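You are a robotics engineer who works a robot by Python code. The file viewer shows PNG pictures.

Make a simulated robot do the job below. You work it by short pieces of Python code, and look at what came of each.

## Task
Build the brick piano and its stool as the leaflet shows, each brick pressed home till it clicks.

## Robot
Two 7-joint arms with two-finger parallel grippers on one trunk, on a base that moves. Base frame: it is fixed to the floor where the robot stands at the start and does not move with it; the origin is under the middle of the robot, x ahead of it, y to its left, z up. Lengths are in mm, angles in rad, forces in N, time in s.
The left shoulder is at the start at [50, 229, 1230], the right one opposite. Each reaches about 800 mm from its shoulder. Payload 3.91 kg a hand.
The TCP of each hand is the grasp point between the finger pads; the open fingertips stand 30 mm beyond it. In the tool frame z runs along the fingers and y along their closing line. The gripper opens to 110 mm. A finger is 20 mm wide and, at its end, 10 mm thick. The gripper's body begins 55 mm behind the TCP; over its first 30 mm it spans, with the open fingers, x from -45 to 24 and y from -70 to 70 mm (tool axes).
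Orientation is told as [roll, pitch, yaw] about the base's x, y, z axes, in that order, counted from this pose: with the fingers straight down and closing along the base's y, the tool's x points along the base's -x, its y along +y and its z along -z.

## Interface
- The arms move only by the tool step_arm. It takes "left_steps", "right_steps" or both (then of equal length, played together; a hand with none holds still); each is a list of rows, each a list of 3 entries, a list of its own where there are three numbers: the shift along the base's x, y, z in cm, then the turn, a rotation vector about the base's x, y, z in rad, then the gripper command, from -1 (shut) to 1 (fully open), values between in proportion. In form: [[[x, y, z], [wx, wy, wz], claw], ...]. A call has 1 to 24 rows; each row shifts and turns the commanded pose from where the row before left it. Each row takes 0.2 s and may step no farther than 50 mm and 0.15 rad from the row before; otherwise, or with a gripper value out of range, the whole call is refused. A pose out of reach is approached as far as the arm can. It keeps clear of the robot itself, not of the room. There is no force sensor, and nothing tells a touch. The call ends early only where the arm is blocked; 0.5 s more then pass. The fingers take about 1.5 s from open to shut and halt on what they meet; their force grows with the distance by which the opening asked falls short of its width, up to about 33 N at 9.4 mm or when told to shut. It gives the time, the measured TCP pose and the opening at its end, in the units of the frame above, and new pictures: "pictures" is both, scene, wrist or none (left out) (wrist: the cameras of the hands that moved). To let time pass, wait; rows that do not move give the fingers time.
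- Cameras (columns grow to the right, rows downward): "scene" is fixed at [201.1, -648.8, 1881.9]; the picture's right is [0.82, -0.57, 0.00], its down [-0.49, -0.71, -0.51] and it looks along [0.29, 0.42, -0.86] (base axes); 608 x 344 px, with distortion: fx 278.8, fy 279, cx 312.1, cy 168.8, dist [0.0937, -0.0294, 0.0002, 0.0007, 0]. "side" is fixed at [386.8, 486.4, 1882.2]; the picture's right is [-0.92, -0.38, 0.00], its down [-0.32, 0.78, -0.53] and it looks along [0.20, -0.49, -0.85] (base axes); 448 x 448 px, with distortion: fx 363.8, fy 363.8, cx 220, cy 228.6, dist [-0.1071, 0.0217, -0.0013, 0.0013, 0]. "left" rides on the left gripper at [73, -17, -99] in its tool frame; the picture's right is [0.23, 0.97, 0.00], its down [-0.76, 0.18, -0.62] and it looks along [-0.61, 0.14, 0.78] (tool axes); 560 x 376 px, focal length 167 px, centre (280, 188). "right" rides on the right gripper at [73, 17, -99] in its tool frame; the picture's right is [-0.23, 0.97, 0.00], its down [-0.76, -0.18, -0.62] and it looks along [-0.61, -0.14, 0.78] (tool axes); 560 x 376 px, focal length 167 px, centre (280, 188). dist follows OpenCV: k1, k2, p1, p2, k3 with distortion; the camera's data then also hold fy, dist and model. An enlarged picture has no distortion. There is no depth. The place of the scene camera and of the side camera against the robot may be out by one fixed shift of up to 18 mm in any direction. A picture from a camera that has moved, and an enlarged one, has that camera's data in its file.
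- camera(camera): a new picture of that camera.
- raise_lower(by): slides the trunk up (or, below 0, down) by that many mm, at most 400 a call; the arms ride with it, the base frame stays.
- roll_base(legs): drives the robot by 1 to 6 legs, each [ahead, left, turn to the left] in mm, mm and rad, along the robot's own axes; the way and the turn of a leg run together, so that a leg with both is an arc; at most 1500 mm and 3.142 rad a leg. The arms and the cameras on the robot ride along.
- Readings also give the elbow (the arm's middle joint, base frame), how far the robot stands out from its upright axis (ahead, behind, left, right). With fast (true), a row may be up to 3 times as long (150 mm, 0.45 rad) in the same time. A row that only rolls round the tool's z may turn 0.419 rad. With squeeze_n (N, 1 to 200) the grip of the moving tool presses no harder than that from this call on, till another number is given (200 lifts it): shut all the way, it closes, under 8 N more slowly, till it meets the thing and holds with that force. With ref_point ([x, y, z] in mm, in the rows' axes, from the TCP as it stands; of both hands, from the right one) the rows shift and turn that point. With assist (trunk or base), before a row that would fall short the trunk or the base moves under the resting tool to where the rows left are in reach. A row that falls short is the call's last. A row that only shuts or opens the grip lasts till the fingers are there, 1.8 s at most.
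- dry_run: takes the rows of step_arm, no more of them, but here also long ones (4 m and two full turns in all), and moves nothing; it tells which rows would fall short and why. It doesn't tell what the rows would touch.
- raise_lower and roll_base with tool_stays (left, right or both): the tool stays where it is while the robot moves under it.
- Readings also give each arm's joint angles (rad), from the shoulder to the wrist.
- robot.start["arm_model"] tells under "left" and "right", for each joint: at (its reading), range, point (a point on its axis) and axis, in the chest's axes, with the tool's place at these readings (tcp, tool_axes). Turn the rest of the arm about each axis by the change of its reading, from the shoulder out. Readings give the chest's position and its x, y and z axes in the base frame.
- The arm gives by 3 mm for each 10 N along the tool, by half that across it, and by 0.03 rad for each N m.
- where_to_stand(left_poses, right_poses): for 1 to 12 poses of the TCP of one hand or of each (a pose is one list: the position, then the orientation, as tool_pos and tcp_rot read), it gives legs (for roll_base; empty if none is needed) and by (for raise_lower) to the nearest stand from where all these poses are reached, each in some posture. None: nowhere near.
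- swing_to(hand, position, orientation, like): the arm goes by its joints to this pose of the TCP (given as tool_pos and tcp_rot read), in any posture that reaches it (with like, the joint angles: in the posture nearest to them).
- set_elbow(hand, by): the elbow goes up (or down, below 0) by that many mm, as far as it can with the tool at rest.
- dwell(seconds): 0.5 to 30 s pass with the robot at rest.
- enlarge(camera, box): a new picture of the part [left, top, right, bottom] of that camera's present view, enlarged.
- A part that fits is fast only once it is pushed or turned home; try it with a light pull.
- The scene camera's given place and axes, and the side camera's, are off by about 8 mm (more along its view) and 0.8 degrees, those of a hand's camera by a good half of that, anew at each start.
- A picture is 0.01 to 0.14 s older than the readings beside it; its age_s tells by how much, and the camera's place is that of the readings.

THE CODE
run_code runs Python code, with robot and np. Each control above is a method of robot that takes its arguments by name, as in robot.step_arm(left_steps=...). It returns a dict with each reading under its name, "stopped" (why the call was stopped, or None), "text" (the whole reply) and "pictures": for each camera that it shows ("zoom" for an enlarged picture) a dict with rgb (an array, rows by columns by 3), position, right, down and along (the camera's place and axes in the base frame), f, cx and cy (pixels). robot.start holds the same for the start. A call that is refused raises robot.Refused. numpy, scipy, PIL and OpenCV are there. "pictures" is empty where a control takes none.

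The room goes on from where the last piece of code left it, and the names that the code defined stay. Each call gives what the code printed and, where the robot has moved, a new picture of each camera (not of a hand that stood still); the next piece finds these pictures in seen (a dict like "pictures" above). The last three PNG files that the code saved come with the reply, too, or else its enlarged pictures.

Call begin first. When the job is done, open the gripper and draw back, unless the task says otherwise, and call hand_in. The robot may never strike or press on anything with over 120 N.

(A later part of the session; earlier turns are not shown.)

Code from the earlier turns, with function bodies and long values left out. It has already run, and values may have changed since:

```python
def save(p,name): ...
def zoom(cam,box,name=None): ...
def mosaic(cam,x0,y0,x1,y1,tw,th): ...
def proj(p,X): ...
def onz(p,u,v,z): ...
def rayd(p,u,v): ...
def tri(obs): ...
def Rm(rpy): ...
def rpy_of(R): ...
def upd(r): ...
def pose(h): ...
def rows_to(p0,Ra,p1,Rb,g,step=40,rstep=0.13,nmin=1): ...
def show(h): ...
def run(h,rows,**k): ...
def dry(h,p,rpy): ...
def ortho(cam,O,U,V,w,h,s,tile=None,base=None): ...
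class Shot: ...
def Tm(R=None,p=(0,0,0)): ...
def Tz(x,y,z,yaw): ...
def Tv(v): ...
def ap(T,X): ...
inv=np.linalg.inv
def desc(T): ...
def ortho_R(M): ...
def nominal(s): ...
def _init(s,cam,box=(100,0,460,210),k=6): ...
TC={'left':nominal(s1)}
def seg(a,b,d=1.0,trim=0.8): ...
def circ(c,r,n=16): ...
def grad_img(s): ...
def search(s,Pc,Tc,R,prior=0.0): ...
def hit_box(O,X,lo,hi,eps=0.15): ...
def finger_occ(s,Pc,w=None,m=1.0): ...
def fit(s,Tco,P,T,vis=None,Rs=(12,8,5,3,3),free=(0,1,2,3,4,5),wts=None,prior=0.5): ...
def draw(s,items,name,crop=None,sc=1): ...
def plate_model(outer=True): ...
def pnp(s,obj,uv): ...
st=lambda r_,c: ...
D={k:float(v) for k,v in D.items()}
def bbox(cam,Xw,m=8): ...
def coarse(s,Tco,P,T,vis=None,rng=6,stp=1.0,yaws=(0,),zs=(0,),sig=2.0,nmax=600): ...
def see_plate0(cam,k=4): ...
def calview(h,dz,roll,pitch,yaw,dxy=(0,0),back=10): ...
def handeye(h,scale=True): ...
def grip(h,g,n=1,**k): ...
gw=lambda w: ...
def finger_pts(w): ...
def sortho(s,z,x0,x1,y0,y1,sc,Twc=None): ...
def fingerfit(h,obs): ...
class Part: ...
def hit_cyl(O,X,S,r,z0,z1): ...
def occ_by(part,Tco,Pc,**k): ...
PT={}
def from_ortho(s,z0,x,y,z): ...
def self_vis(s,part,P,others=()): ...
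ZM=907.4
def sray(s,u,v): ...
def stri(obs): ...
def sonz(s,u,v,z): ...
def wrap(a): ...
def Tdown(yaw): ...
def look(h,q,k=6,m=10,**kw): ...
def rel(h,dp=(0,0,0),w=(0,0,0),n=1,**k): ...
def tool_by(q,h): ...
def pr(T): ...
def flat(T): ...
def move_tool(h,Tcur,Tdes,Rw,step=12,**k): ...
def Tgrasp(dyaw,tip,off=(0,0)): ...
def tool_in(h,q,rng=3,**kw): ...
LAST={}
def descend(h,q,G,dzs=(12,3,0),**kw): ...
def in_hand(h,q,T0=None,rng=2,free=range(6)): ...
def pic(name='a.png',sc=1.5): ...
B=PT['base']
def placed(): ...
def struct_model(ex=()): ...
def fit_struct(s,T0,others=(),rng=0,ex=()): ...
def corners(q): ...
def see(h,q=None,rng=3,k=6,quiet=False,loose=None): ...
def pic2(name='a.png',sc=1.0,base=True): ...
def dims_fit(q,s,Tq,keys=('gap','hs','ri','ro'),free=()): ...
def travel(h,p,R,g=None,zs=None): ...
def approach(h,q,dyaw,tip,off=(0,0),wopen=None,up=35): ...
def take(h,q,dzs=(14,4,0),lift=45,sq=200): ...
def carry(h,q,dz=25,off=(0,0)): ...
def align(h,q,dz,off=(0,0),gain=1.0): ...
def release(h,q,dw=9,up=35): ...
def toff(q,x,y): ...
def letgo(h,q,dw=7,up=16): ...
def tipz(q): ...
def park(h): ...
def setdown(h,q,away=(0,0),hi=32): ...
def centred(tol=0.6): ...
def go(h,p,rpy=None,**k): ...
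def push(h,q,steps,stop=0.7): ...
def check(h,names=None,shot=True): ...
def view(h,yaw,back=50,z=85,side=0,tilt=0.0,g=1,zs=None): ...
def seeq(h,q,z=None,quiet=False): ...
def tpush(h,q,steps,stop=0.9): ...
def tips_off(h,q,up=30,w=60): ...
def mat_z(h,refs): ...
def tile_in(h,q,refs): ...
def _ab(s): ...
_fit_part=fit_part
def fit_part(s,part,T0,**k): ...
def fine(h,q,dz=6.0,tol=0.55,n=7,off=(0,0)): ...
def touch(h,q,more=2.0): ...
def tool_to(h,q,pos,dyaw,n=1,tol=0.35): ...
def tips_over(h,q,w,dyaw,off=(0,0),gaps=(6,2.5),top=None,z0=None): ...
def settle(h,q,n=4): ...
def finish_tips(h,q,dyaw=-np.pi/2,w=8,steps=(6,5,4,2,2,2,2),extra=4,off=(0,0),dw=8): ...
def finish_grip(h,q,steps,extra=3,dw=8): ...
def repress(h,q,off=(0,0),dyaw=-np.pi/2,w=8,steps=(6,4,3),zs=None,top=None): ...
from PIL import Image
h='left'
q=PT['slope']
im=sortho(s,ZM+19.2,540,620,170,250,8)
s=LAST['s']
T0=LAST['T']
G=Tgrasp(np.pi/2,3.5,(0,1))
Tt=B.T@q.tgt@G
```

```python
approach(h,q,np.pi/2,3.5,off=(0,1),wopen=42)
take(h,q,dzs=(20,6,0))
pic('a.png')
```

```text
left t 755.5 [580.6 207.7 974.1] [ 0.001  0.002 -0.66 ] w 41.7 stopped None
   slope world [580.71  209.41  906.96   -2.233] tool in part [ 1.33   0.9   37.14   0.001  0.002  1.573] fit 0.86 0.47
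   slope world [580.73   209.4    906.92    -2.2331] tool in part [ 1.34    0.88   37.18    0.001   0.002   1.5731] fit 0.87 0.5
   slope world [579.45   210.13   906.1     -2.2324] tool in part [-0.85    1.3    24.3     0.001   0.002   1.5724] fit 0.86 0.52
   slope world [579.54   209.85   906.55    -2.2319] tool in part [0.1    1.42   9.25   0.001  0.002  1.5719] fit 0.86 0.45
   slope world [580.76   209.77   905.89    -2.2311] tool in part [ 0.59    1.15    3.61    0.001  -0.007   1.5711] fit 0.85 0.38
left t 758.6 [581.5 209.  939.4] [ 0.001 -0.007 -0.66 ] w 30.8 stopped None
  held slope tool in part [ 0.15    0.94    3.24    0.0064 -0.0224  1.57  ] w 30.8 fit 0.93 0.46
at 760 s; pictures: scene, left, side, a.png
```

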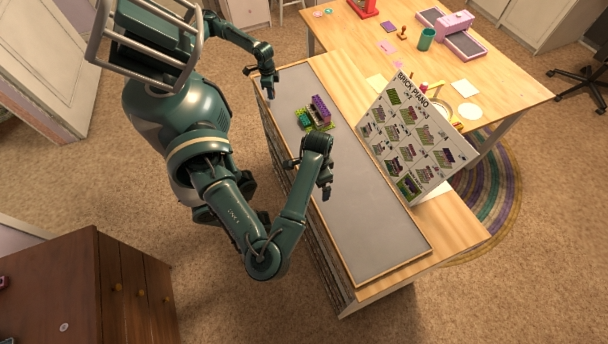

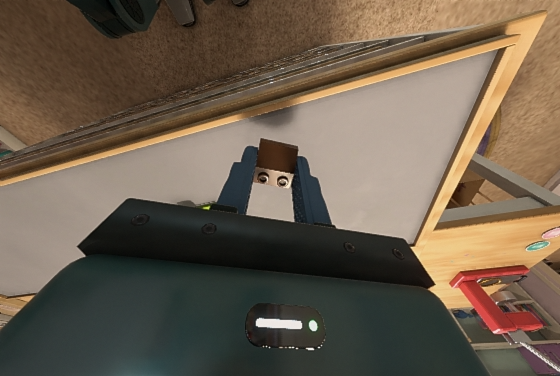

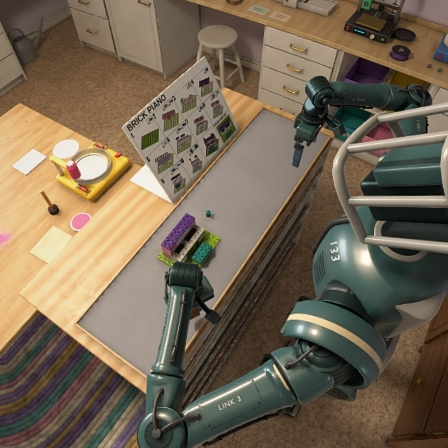

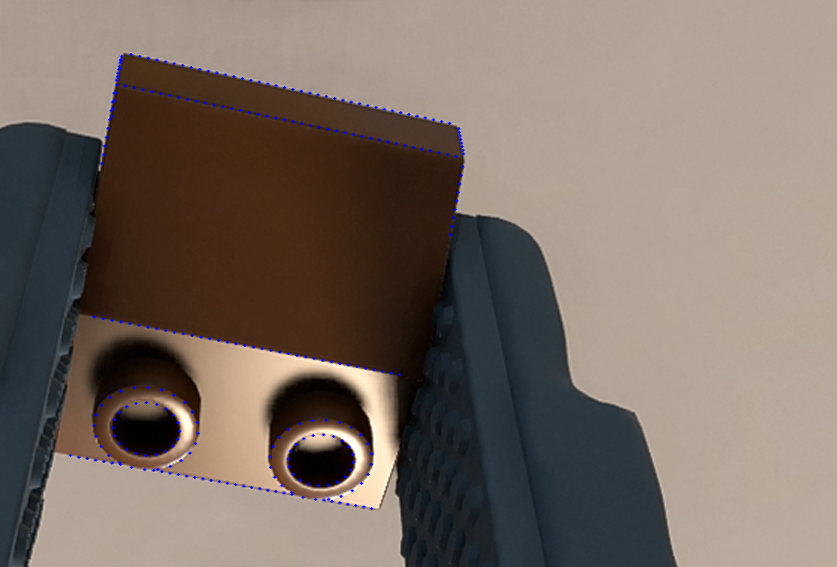

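```python
s=LAST['s'];T0=LAST['T']
for lip in (6,6.2,6.4,6.6,6.8,7,7.2,7.5):
    D['lip']=lip;T1,info=fit_part(s,q,T0,rng=0,free=range(6))
    print(lip,pr(inv(TC[h]@T1)-Tm(np.zeros((3,3)),(0,0,30))),round(info['inl'],2),round(info['mad'],2),info['N'])
D['lip']=6.6
```

```text
6 [ 0.22    0.77    3.45    0.0102 -0.0223  1.5753] 0.89 0.33 272
6.2 [ 0.22    0.89    3.29    0.0109 -0.0222  1.576 ] 0.92 0.32 273
6.4 [ 0.17    0.86    3.32    0.0073 -0.0233  1.5713] 0.93 0.45 274
6.6 [ 0.15    0.94    3.24    0.0063 -0.0223  1.57  ] 0.92 0.47 274
6.8 [ 0.2     0.96    3.21    0.0097 -0.0231  1.5726] 0.9 0.52 276
7 [ 0.19    0.89    3.31    0.0085 -0.0227  1.5711] 0.86 0.51 274
7.2 [ 0.23    0.81    3.4     0.0116 -0.0231  1.5747] 0.89 0.34 276
7.5 [ 0.25    0.89    3.32    0.0135 -0.0225  1.5753] 0.92 0.44 274
at 760 s; pictures: none, as the robot has not moved
```

```python
D['lip']=6.4;in_hand(h,q)
carry(h,q,32);pic2('a.png')
```

```text
held slope tool in part [ 0.16    0.93    3.24    0.0074 -0.0221  1.572 ] w 30.8 fit 0.93 0.43
left t 766.1 [ 706.1  -34.9 1049.2] [ 0.011 -0.022  1.409] w 30.8 stopped None
  base [681.17    16.82   907.1     -0.1634] fit 0.94/0.33 | slope err [ 0.79    0.1    31.88    0.0025  0.0156  0.0092] fit 0.95/0.21 tip 3.35 w 30.8
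at 766 s; pictures: scene, left, side, a.png
```

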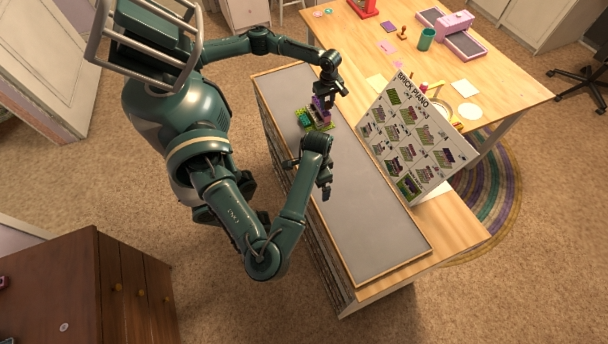

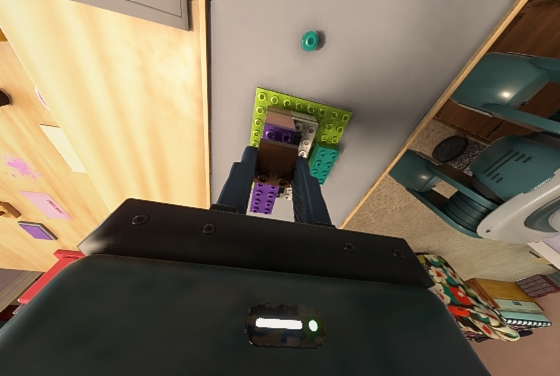

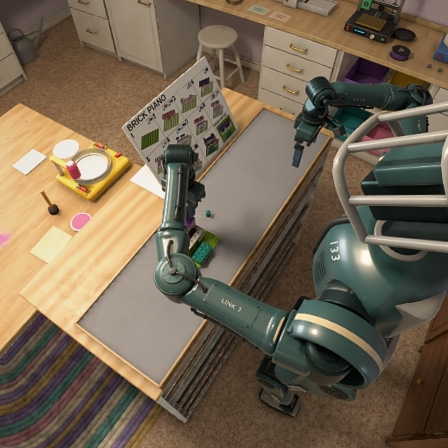

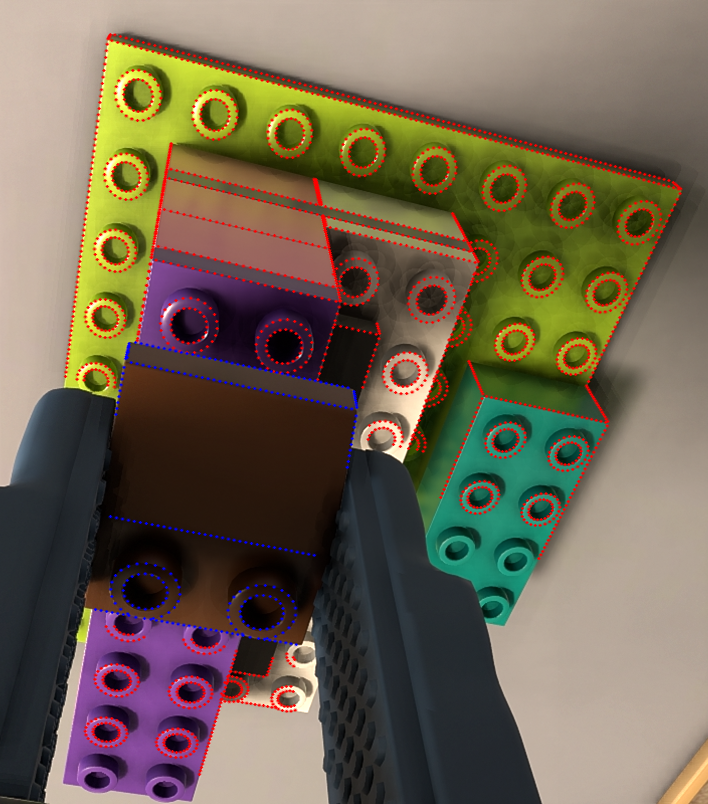

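```python
align(h,q,14);align(h,q,8.5);fine(h,q,6);touch(h,q)
print(centred());pic2('a.png')
```

```text
base [681.15    16.27   908.      -0.1652] fit 0.96/0.32 | slope err [-0.38    0.64   14.15    0.0027  0.0044  0.0022] fit 0.93/0.23 tip 3.24 w 30.8
  base [682.19    15.56   906.56    -0.1635] fit 0.97/0.33 | slope err [-0.38   -0.48    8.73    0.0027 -0.0018  0.0008] fit 0.91/0.23 tip 3.16 w 30.8
  base [681.44    16.63   907.02    -0.1639] fit 0.97/0.34 | slope err [ 0.78    0.54    5.79    0.0007 -0.0051  0.0007] fit 0.91/0.21 tip 3.14 w 30.8
  base [681.42   15.01  907.94   -0.164] fit 0.97/0.34 | slope err [ 0.43   -0.18    5.77   -0.0012 -0.0047  0.0008] fit 0.93/0.24 tip 3.19 w 30.8
cmd 2.0   base [682.19    15.19   907.68    -0.1624] fit 0.97/0.35 | slope err [-0.32    0.32    2.38   -0.0115  0.0018 -0.0047] fit 0.96/0.26 tip 3.38 w 30.8
cmd 0.0   base [682.02    15.15   907.59    -0.1645] fit 0.96/0.34 | slope err [-0.29    0.34    2.25   -0.0111 -0.0021 -0.004 ] fit 0.98/0.26 tip 3.40 w 30.8
True
at 770 s; pictures: scene, left, side, a.png
```

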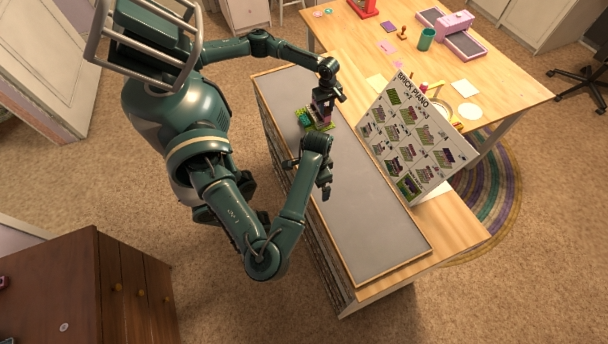

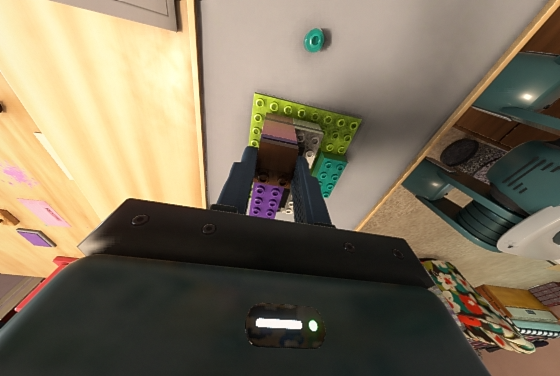

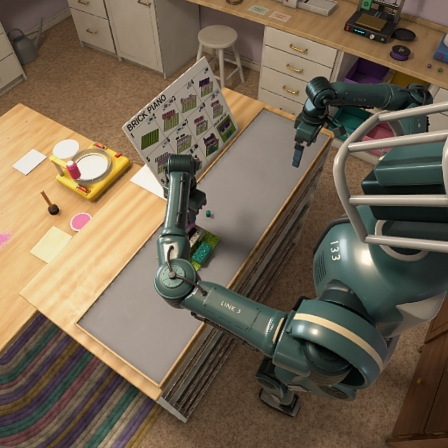

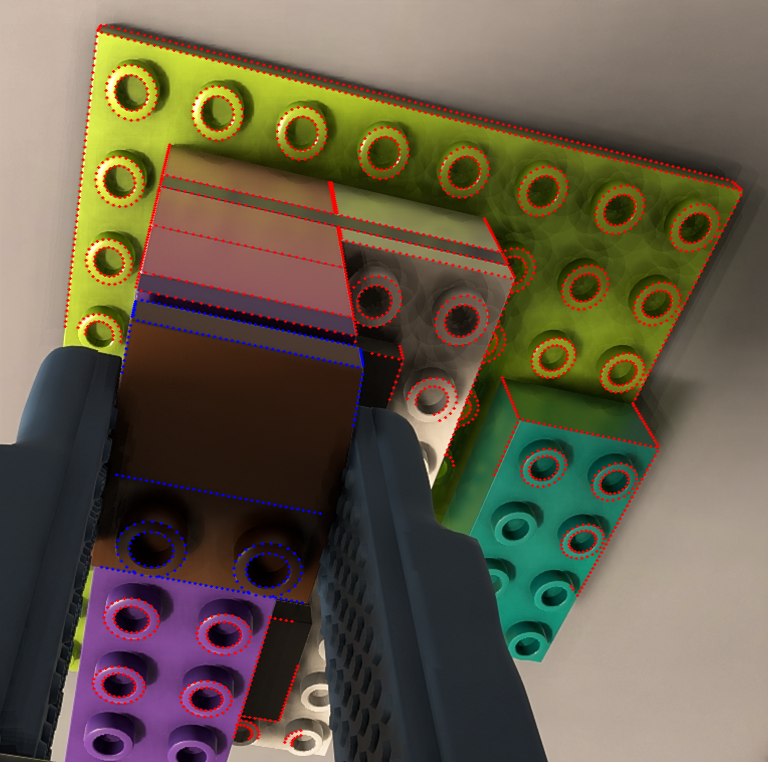

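```python
push(h,q,[2,2,2,2,2],stop=0.0);pic2('a.png',base=False)
```

```text
cmd -2.0   base [682.11    15.3    907.69    -0.1646] fit 0.97/0.34 | slope err [-0.26    0.32    1.9    -0.012  -0.0038 -0.0038] fit 0.95/0.23 tip 3.38 w 30.8
cmd -4.0   base [681.24    15.19   906.81    -0.1647] fit 0.96/0.35 | slope err [-0.2     0.18   -0.71   -0.0182 -0.0055 -0.0039] fit 0.94/0.39 tip 3.26 w 30.8
at 771 s; pictures: scene, left, side, a.png
```

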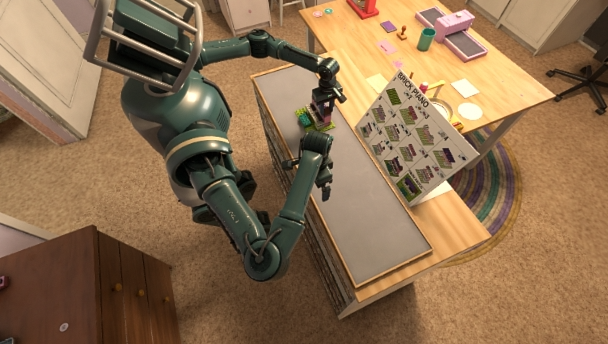

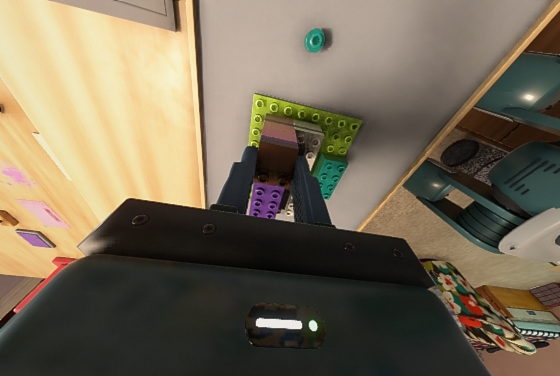

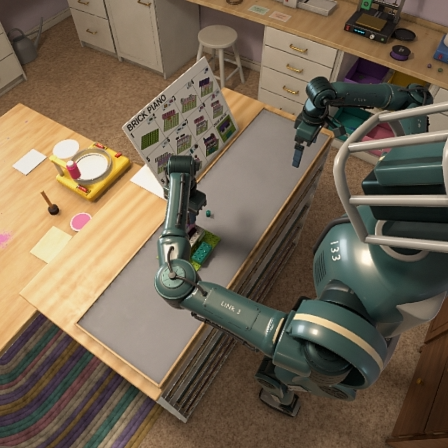

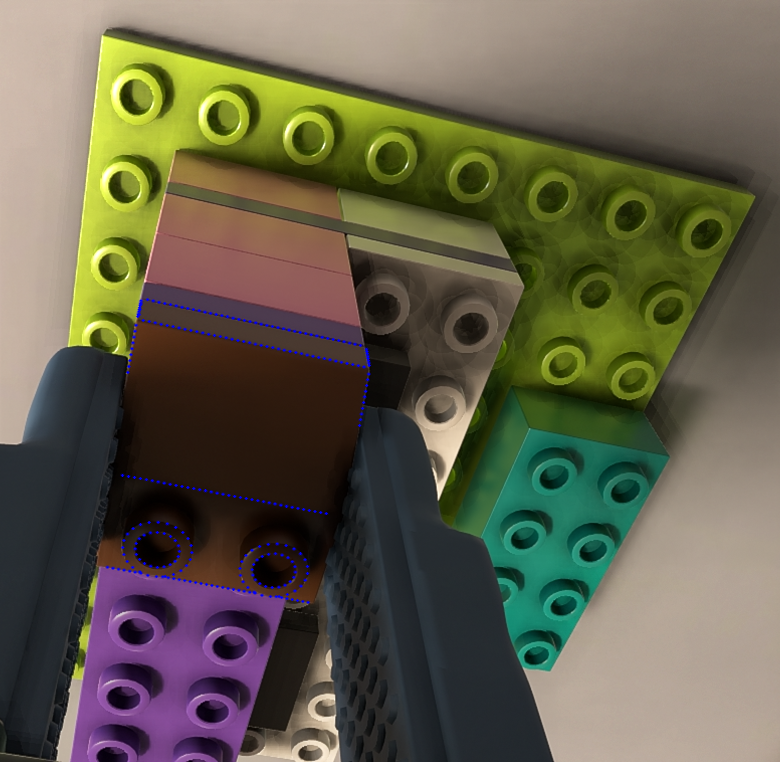

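```python
push(h,q,[2,2.5],stop=-5)
release(h,q,dw=9);seeq(h,q);print();pic2('a.png',base=False)
```

```text
cmd -6.0   base [681.24    15.33   906.86    -0.1647] fit 0.97/0.35 | slope err [-0.21    0.18   -0.72   -0.0188 -0.0055 -0.0042] fit 0.95/0.41 tip 3.26 w 30.8
cmd -8.5   base [681.19    15.35   906.93    -0.1645] fit 0.97/0.35 | slope err [-0.19    0.17   -0.74   -0.0206 -0.0073 -0.0053] fit 0.95/0.37 tip 3.26 w 30.8
left t 775.0 [ 706.5  -34.5 1050.6] [-0.007 -0.011  1.397] w 41.0 stopped None
  base [682.67    15.55   907.36    -0.1642] fit 0.96/0.33 | slope err [-0.32    0.2    -0.64   -0.0019  0.005  -0.0016] fit 0.95/0.42
  base [682.67    15.56    -0.1643] 0.95 | slope heights BL BR FL FR [-0.31 -0.1  -0.65 -0.43] fit 0.87 n 282
at 775 s; pictures: scene, left, side, a.png
```

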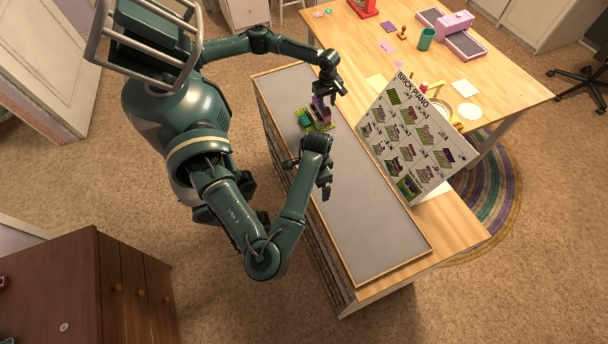

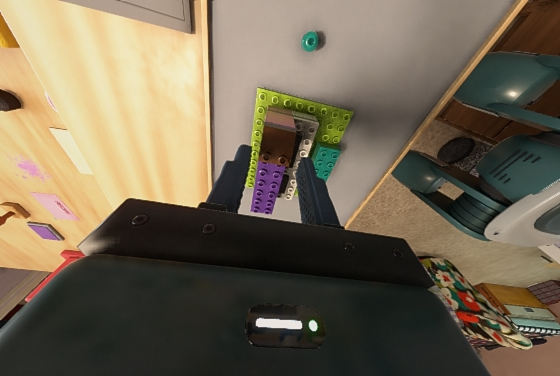

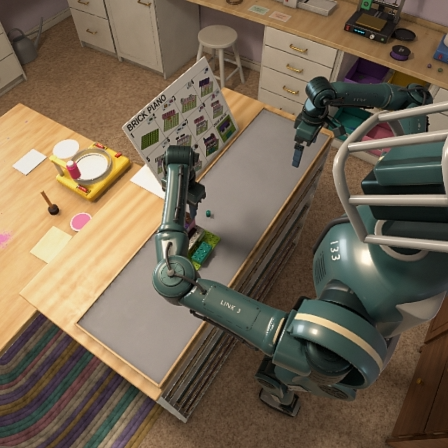

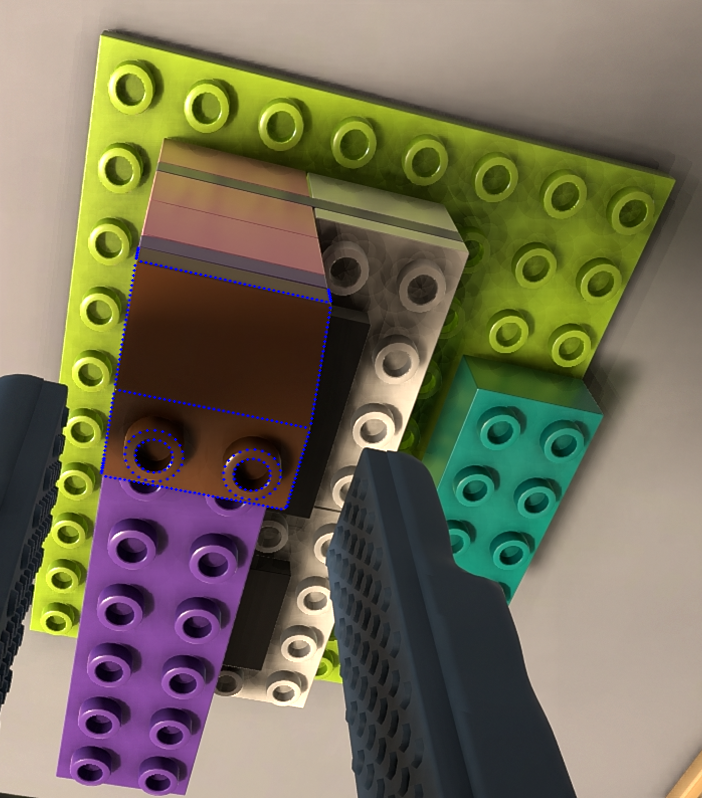

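```python
park('left')
h='right';q=PT['round'];q.tgt=Tz(40,56,76.8,0)
q.T=Tz(675.7,-117.5,ZM,-1.5+np.pi/2)
q.G=Tgrasp(-np.pi/2,7.5);q.wd=15.6
Tt=q.T@Tm(p=(0,0,40))@q.G
travel(h,Tt[:3,3],Tt[:3,:3],g=gw(30));grip(h,gw(30))
Tqt,info=tool_in(h,q,rng=6,free=(0,1,2),yaws=(0,));pic('a.png',sc=2)
see(h,None)
```

```text
left t 779.8 [ 561.6  330.4 1111.3] [ 0.002  0.001 -0.165] w 41.0 stopped None
right t 783.9 [ 676.2 -118.5  982.8] [-0.001  0.001 -1.502] w 29.7 stopped None
   round world [ 675.91   -120.84    901.27      0.0708] tool in part [ 0.25    2.32   51.53   -0.001   0.001  -1.5728] fit 0.81 0.55
  base [682.27   15.5   906.59   -0.167] fit 0.87/0.41
at 784 s; pictures: scene, right, left, side, a.png
```

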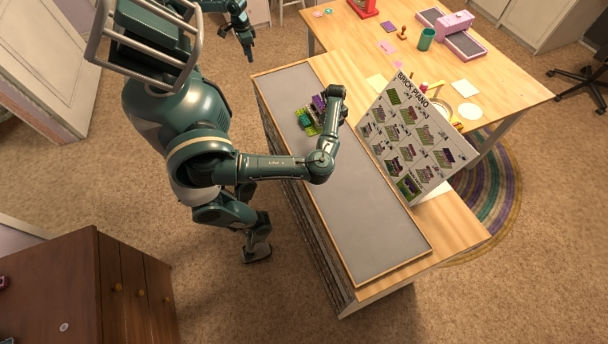

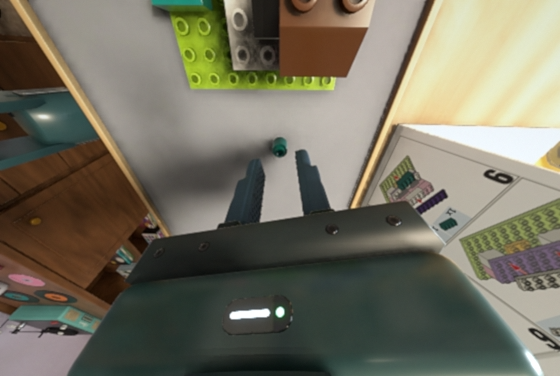

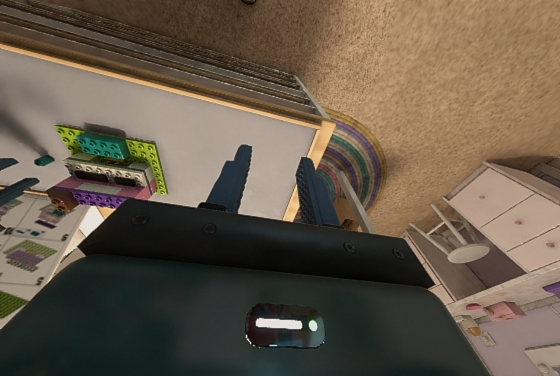

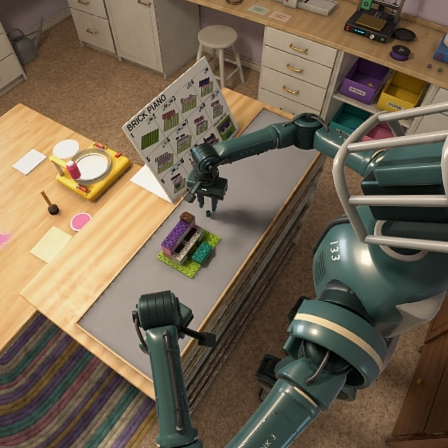

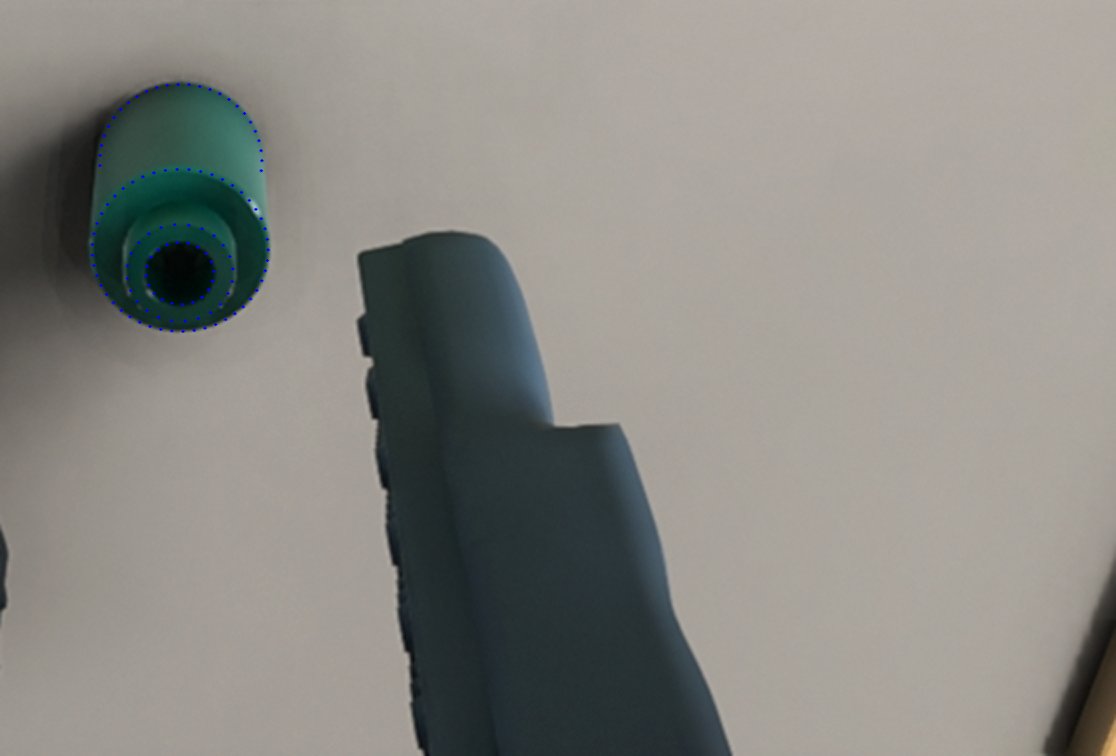

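```python
q.T=Tz(675.9,-117.6,907.0,-1.5+np.pi/2)
P,T,K=q.edges();s=Shot(h,bbox(h,ap(q.T,P),6),6);Twc=s.Twt@TC[h]
for r_ in (7.3,7.4,7.5,7.6,7.7,7.8):
    q.ab=(lambda r_=r_:(r_,r_))
    T1,info=fit_part(s,q,inv(Twc)@q.T,rng=2,free=(0,1),yaws=(0,))
    T2,i2=fit_part(s,q,T1,rng=0,free=(0,1,2),yaws=(0,))
    print(r_,desc(Twc@T1)[:3],round(info['inl'],2),round(info['mad'],2),[round(np.median(abs(info['res'][info['K']==k])),2) for k in range(4)],'| free z',desc(Twc@T2)[:3],round(i2['inl'],2),round(i2['mad'],2))
```

```text
7.3 [ 676.43 -118.17  907.  ] 0.81 0.78 [np.float64(0.78), np.float64(0.31), np.float64(0.57), np.float64(1.34)] | free z [ 676.58 -116.79  909.84] 0.87 0.43
7.4 [ 676.38 -118.16  907.  ] 0.87 0.55 [np.float64(0.36), np.float64(0.45), np.float64(0.53), np.float64(1.02)] | free z [ 676.45 -117.69  907.95] 0.88 0.44
7.5 [ 676.38 -118.11  907.  ] 0.9 0.43 [np.float64(0.33), np.float64(0.43), np.float64(0.63), np.float64(0.21)] | free z [ 676.32 -118.55  906.12] 0.87 0.43
7.6 [ 676.38 -118.04  907.  ] 0.86 0.57 [np.float64(0.52), np.float64(0.35), np.float64(0.91), np.float64(0.76)] | free z [ 676.18 -119.33  904.47] 0.84 0.4
7.7 [ 676.32 -118.03  907.  ] 0.77 0.81 [np.float64(0.84), np.float64(0.27), np.float64(0.88), np.float64(0.94)] | free z [ 676.05 -120.13  902.79] 0.82 0.4
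7.8 [ 676.37 -118.09  907.  ] 0.58 0.78 [np.float64(1.53), np.float64(0.39), np.float64(0.71), np.float64(1.3)] | free z [ 675.91 -120.89  901.16] 0.8 0.57
at 784 s; pictures: 5460_zoom.png
```

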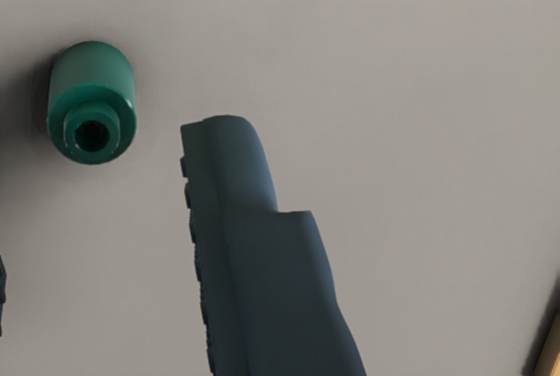

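```python
q.ab=(lambda:(7.47,7.47));q.wd=15
def rnd_in(h,q):
    P,T,K=q.edges();s=Shot(h,bbox(h,ap(q.T,P),6),6);Twc=s.Twt@TC[h]
    T1,info=fit_part(s,q,inv(Twc)@q.T,rng=2.5,free=(0,1),yaws=(0,))
    q.T=flat(Twc@T1);Tqt=inv(T1)@inv(TC[h]);LAST.update(s=s,T=T1,info=info)
    print('  round world',desc(q.T)[:3],'tool in part',pr(Tqt-Tm(np.zeros((3,3)),(0,0,30))),'fit',round(info['inl'],2),round(info['mad'],2));return Tqt,info
q.T=Tz(676.4,-118.1,907.0,-1.5+np.pi/2)
for dz in (24,12):
    Tqt,info=rnd_in(h,q);assert info['inl']>0.6
    r=move_tool(h,Tqt,Tm(p=(0,0,dz))@q.G,q.T[:3,:3],step=6);print(r['stopped'])
rnd_in(h,q);pic('a.png',sc=1.5)
r=robot.enlarge(camera='side',box=[170,165,250,245])
```

```text
round world [ 676.39 -118.13  907.  ] tool in part [-0.42   -0.34   45.8    -0.001   0.001  -1.5728] fit 0.86 0.39
None
  round world [ 676.28 -118.52  907.  ] tool in part [ 0.83    0.17   32.9    -0.002  -0.     -1.5638] fit 0.88 0.45
None
  round world [ 676.43 -117.44  907.  ] tool in part [ 0.03   -0.56   19.2     0.001   0.001  -1.5728] fit 0.81 0.47
at 786 s; pictures: scene, right, side, a.png
```

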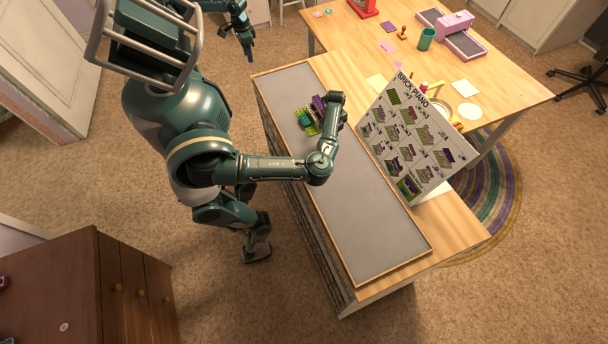

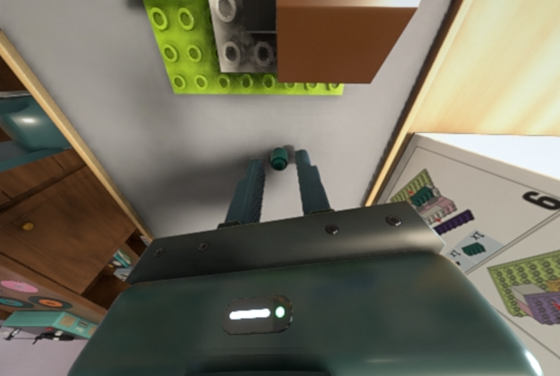

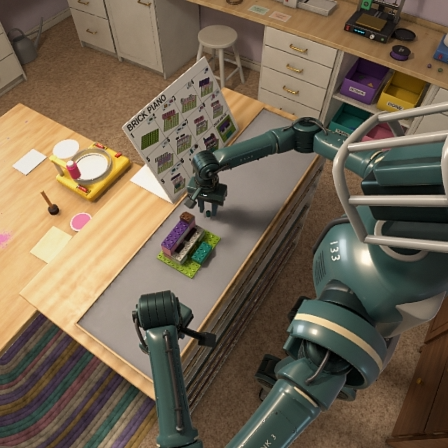

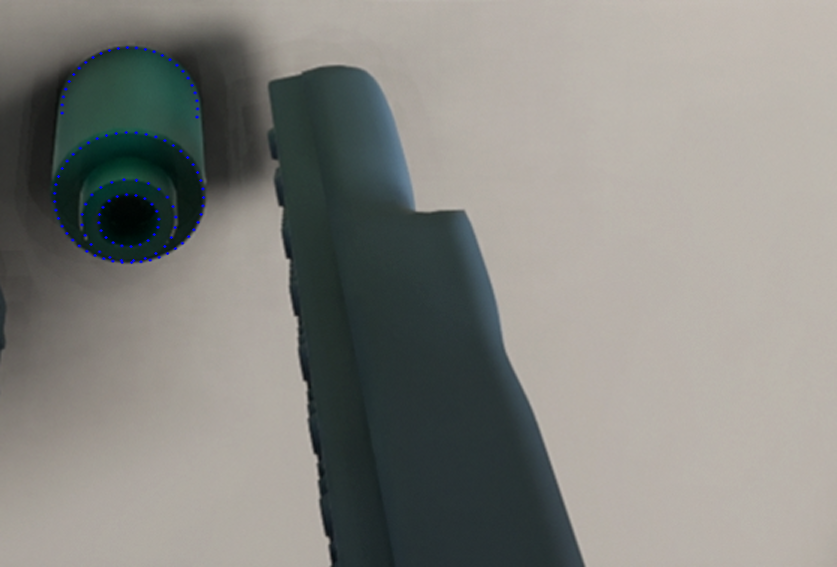

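```python
for dz in (5,0):
    Tqt,info=rnd_in(h,q);assert info['inl']>0.6
    r=move_tool(h,Tqt,Tm(p=(0,0,dz))@q.G,q.T[:3,:3],step=4);print(r['stopped']);assert not r['stopped']
Tqt,info=rnd_in(h,q)
Tbt,_=see(h,None);print('tip over mat by plate fit',Tbt[2,3]-30,pr(Tbt))
q.Ttq=inv(Tqt)
grip(h,-1,2,squeeze_n=200);show(h)
q.Ttq[1,3]=0
rel(h,(0,0,8),n=2);rel(h,(0,0,50),n=4)
q.free=(0,1)
in_hand(h,q,rng=0);pic('a.png',sc=2)
s=LAST['s']
for fr in ((0,1,2),(0,1,3),(0,1,3,4),(0,1,2,3,4)):
    T1,info=_fit_part(s,q,LAST['T'],rng=0,free=fr,yaws=(0,));print(fr,pr(inv(TC[h]@T1)-Tm(np.zeros((3,3)),(0,0,30))),round(info['inl'],2),round(info['mad'],2))
```

```text
round world [ 676.42 -117.45  907.  ] tool in part [ 0.04   -0.56   19.2     0.001   0.001  -1.5728] fit 0.82 0.43
None
  round world [ 675.1  -117.75  907.  ] tool in part [ 0.32   -1.08   12.5     0.003   0.001  -1.5748] fit 0.86 0.48
None
  round world [ 676.15 -118.09  907.  ] tool in part [-0.47   -0.28    6.9     0.001   0.001  -1.5748] fit 0.81 0.53
  base [682.27    15.84   907.11    -0.1681] fit 0.83/0.38
tip over mat by plate fit 6.923075160820119 [  16.2    -133.39     36.92     -0.0051    0.0007   -1.3359]
right t 788.7 [ 675.7 -118.4  943.9] [-0.002  0.002 -1.493] w 14.1 stopped None
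  held round tool in part [ 0.06   -0.11    6.9     0.001   0.001  -1.5748] w 14.1 fit 0.88 0.55
(0, 1, 2) [ 0.12    0.08    7.21    0.001   0.001  -1.5748] 0.87 0.51
(0, 1, 3) [ 0.06    0.04    6.9     0.001  -0.008  -1.5748] 0.91 0.32
(0, 1, 3, 4) [ 0.02    0.04    6.9     0.0036 -0.0079 -1.5748] 0.91 0.3
(0, 1, 2, 3, 4) [ 0.09    0.28    7.28    0.0039 -0.0082 -1.5748] 0.91 0.29
at 791 s; pictures: scene, right, side, a.png
```

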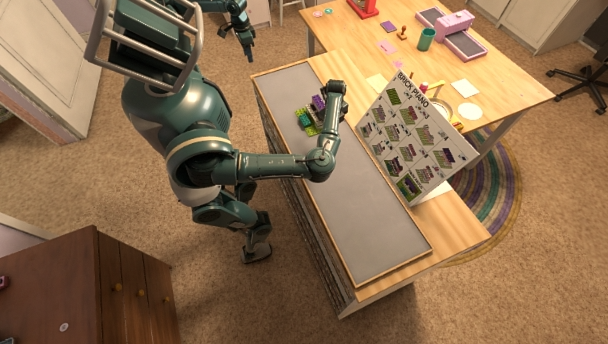

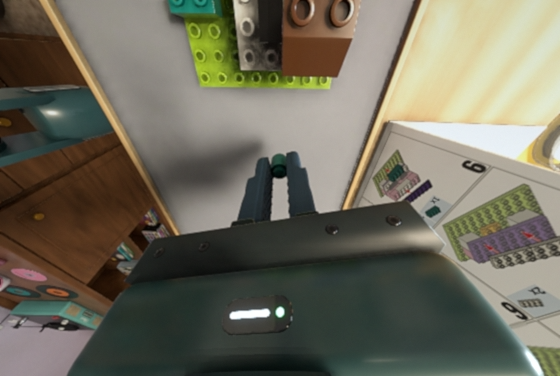

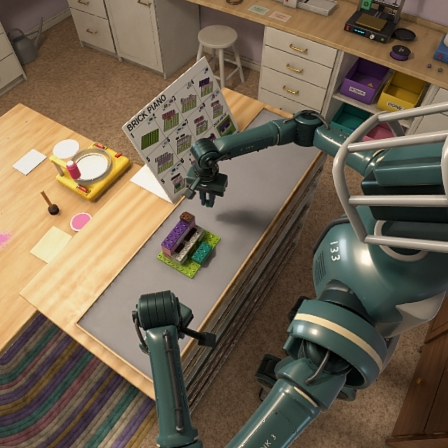

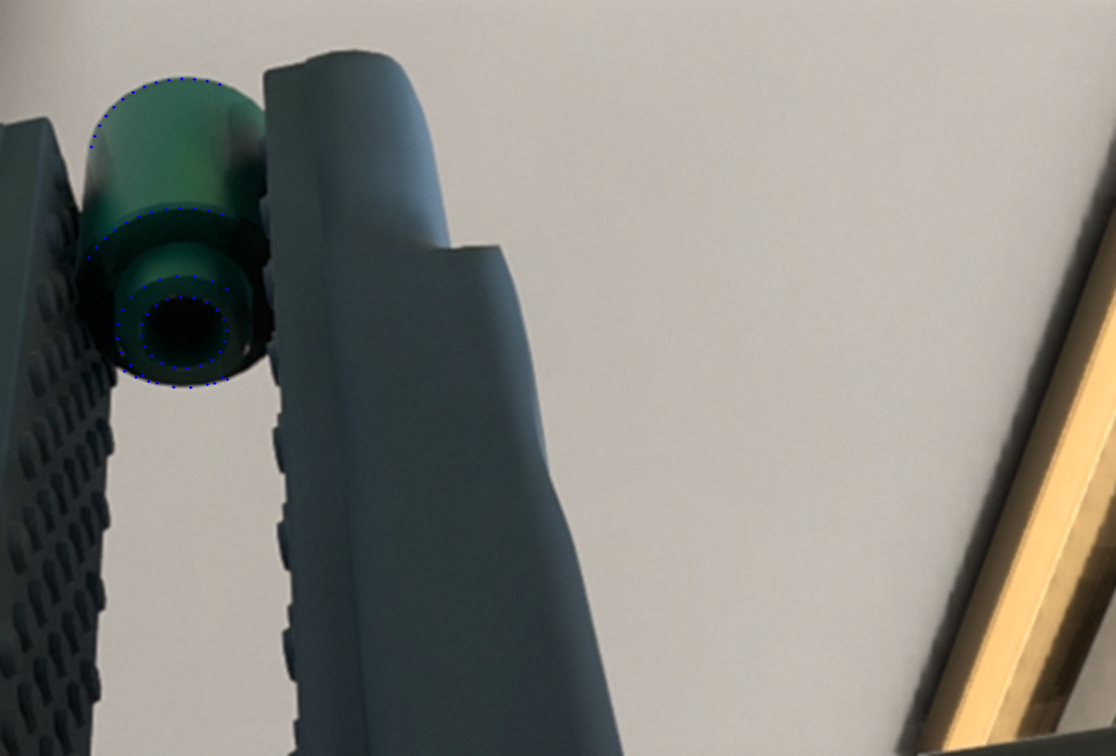

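```python
carry(h,q,28);align(h,q,14);align(h,q,8.5);fine(h,q,6,tol=0.45);pic2('a.png',sc=1.3)
```

```text
right t 793.9 [ 731.4   63.7 1048.6] [ 0.     0.005 -1.744] w 14.1 stopped None
  base [682.41    16.54   907.11    -0.1631] fit 0.91/0.40 | round err [ 1.25   -1.06   27.44    0.0022  0.0073 -0.0061] fit 0.68/0.61 tip 6.90 w 14.1
  base [682.73    16.09   907.89    -0.1642] fit 0.90/0.46 | round err [-1.1    -0.07   13.85   -0.0012  0.0067  0.004 ] fit 0.75/0.64 tip 6.90 w 14.1
  base [682.82    15.65   906.49    -0.1652] fit 0.92/0.45 | round err [ 0.48   -0.54    8.44   -0.0044 -0.0009 -0.005 ] fit 0.76/0.59 tip 6.90 w 14.1
  base [682.83   15.24  906.1    -0.164] fit 0.91/0.46 | round err [-0.55   -0.04    5.55    0.0028 -0.006   0.0048] fit 0.76/0.51 tip 6.90 w 14.1
  base [683.86    15.52   906.62    -0.1647] fit 0.92/0.46 | round err [ 0.85   -0.33    6.28   -0.0009 -0.0016  0.0025] fit 0.74/0.53 tip 6.90 w 14.1
  base [683.94    15.13   906.41    -0.1657] fit 0.90/0.45 | round err [ 0.64    0.41    6.24   -0.0043  0.      0.0035] fit 0.76/0.55 tip 6.90 w 14.1
  base [681.59    17.29   906.53    -0.1657] fit 0.91/0.45 | round err [ 0.59   -0.9     6.38    0.0043  0.0026 -0.0045] fit 0.71/0.55 tip 6.90 w 14.1
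  base [681.91    16.07   906.31    -0.1653] fit 0.89/0.45 | round err [-0.46    0.38    5.62    0.0015  0.0005 -0.002 ] fit 0.76/0.52 tip 6.90 w 14.1
  base [683.04    14.13   907.65    -0.1639] fit 0.92/0.45 | round err [ 0.16   -0.25    6.19    0.0012  0.0013 -0.0023] fit 0.73/0.56 tip 6.90 w 14.1
at 799 s; pictures: scene, right, side, a.png
```

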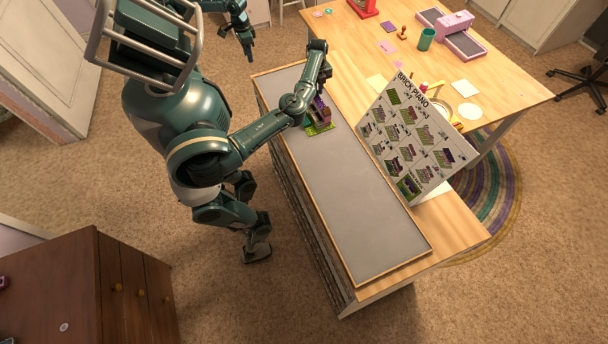

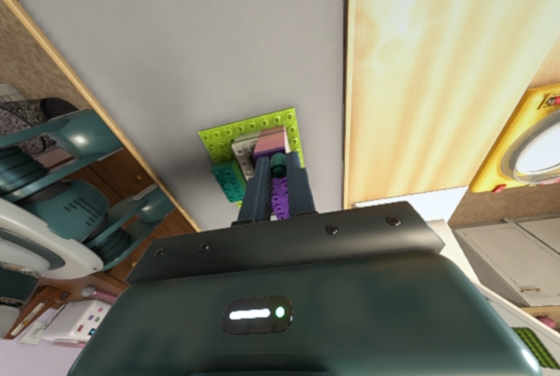

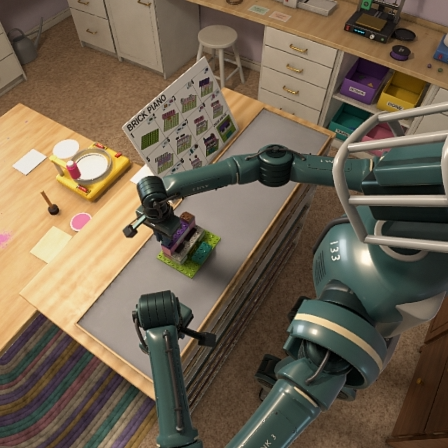

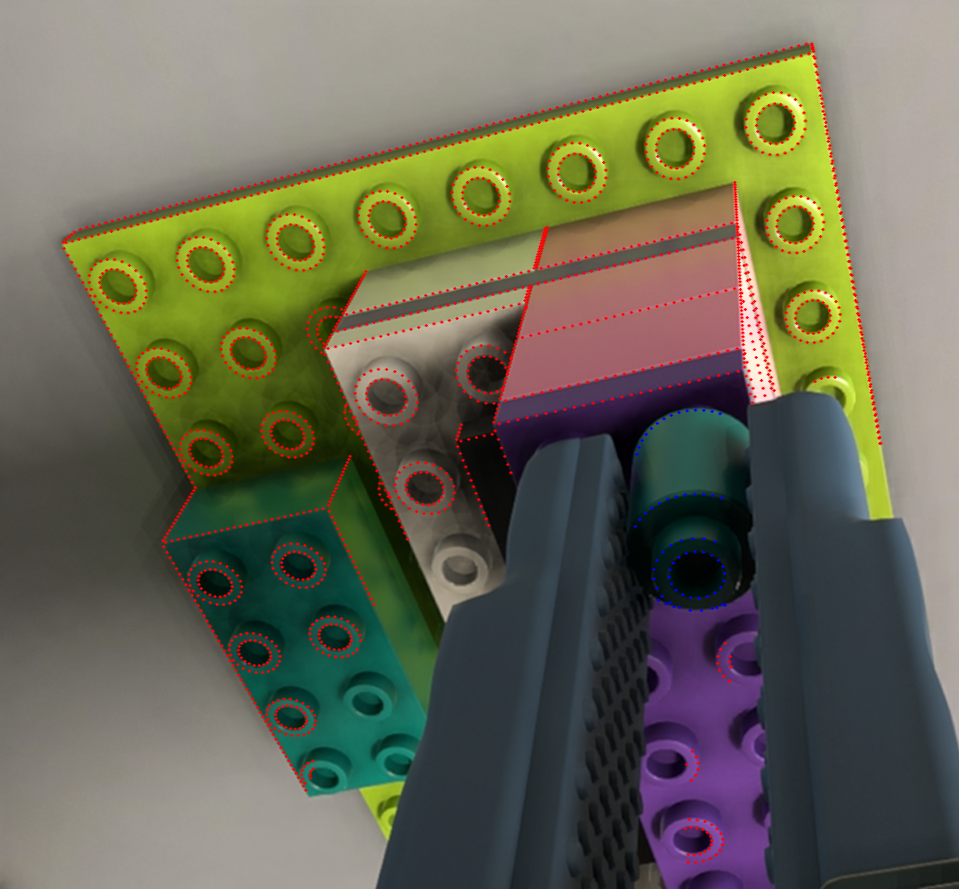

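```python
touch(h,q,more=1.5);print(centred());pic2('a.png',sc=1.3,base=False)
```

```text
cmd 2.0   base [682.7     16.67   906.89    -0.1663] fit 0.89/0.46 | round err [-0.22   -0.13    2.79    0.0015  0.0005  0.    ] fit 0.71/0.64 tip 6.90 w 14.1
cmd 0.5   base [682.67   16.53  907.09   -0.166] fit 0.89/0.45 | round err [-0.23   -0.19    2.26    0.0024  0.0002 -0.0002] fit 0.73/0.63 tip 6.90 w 14.1
True
at 800 s; pictures: scene, right, side, a.png
```

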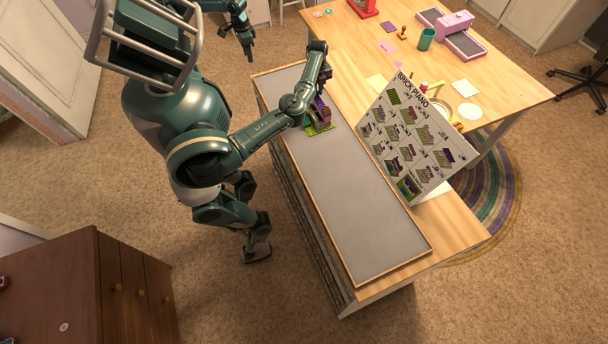

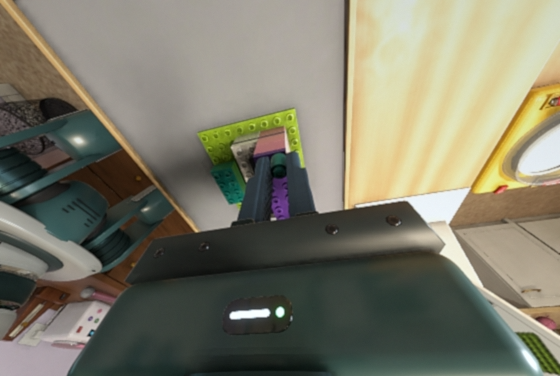

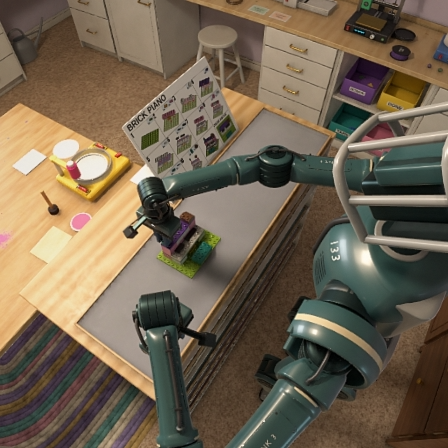

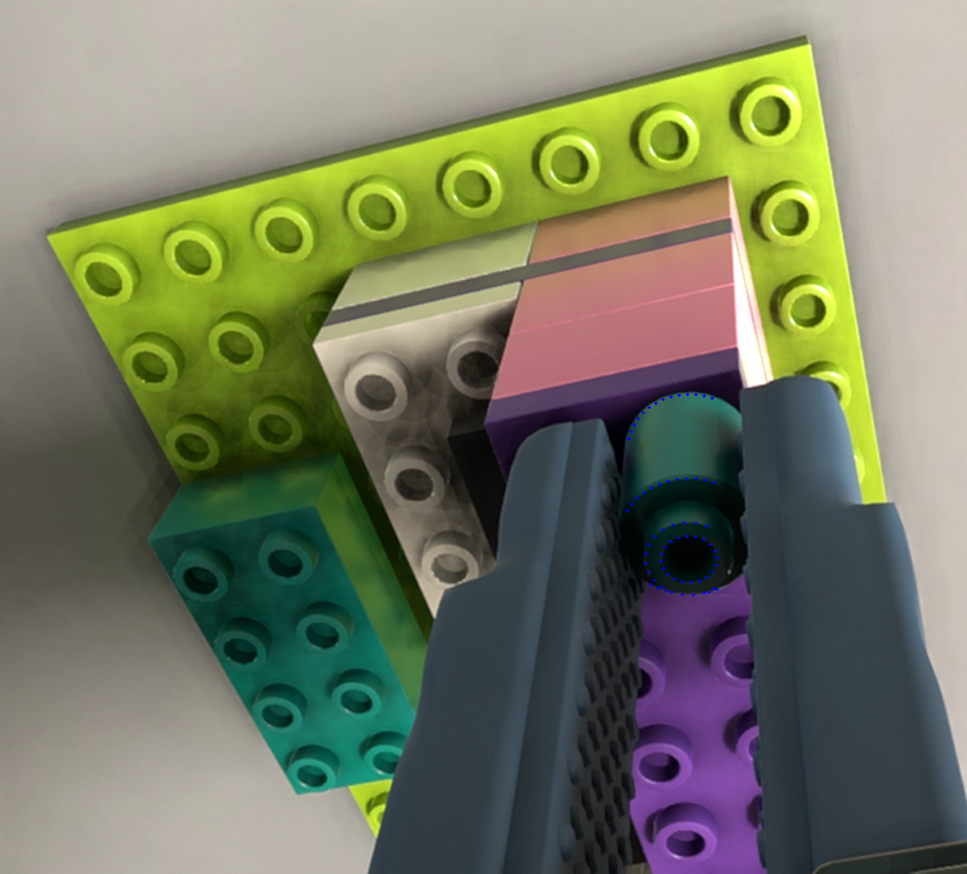

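```python
push(h,q,[1.5,1.5,1.5,1.5,1.5],stop=-5);pic2('a.png',sc=1.3,base=False)
```

```text
cmd -1.0   base [682.73    16.23   906.14    -0.1661] fit 0.90/0.46 | round err [-0.21   -0.17    0.7     0.0022  0.0002 -0.0001] fit 0.72/0.63 tip 6.90 w 14.1
cmd -2.5   base [682.84   15.02  906.81   -0.166] fit 0.89/0.47 | round err [-0.22   -0.21   -0.45    0.0026  0.0003 -0.0003] fit 0.76/0.64 tip 6.90 w 14.1
cmd -4.0   base [682.8     15.02   906.77    -0.1661] fit 0.89/0.46 | round err [-0.23   -0.17   -0.5     0.0023 -0.0004 -0.0001] fit 0.77/0.58 tip 6.90 w 14.1
cmd -5.5   base [682.81   15.2   906.76   -0.168] fit 0.90/0.46 | round err [-0.23   -0.18   -0.55    0.0026 -0.0008 -0.0002] fit 0.75/0.63 tip 6.90 w 14.1
cmd -7.0   base [682.79    15.21   906.76    -0.1681] fit 0.90/0.45 | round err [-0.23   -0.17   -0.55    0.0025 -0.001  -0.0001] fit 0.74/0.59 tip 6.90 w 14.1
at 802 s; pictures: scene, side, a.png
```

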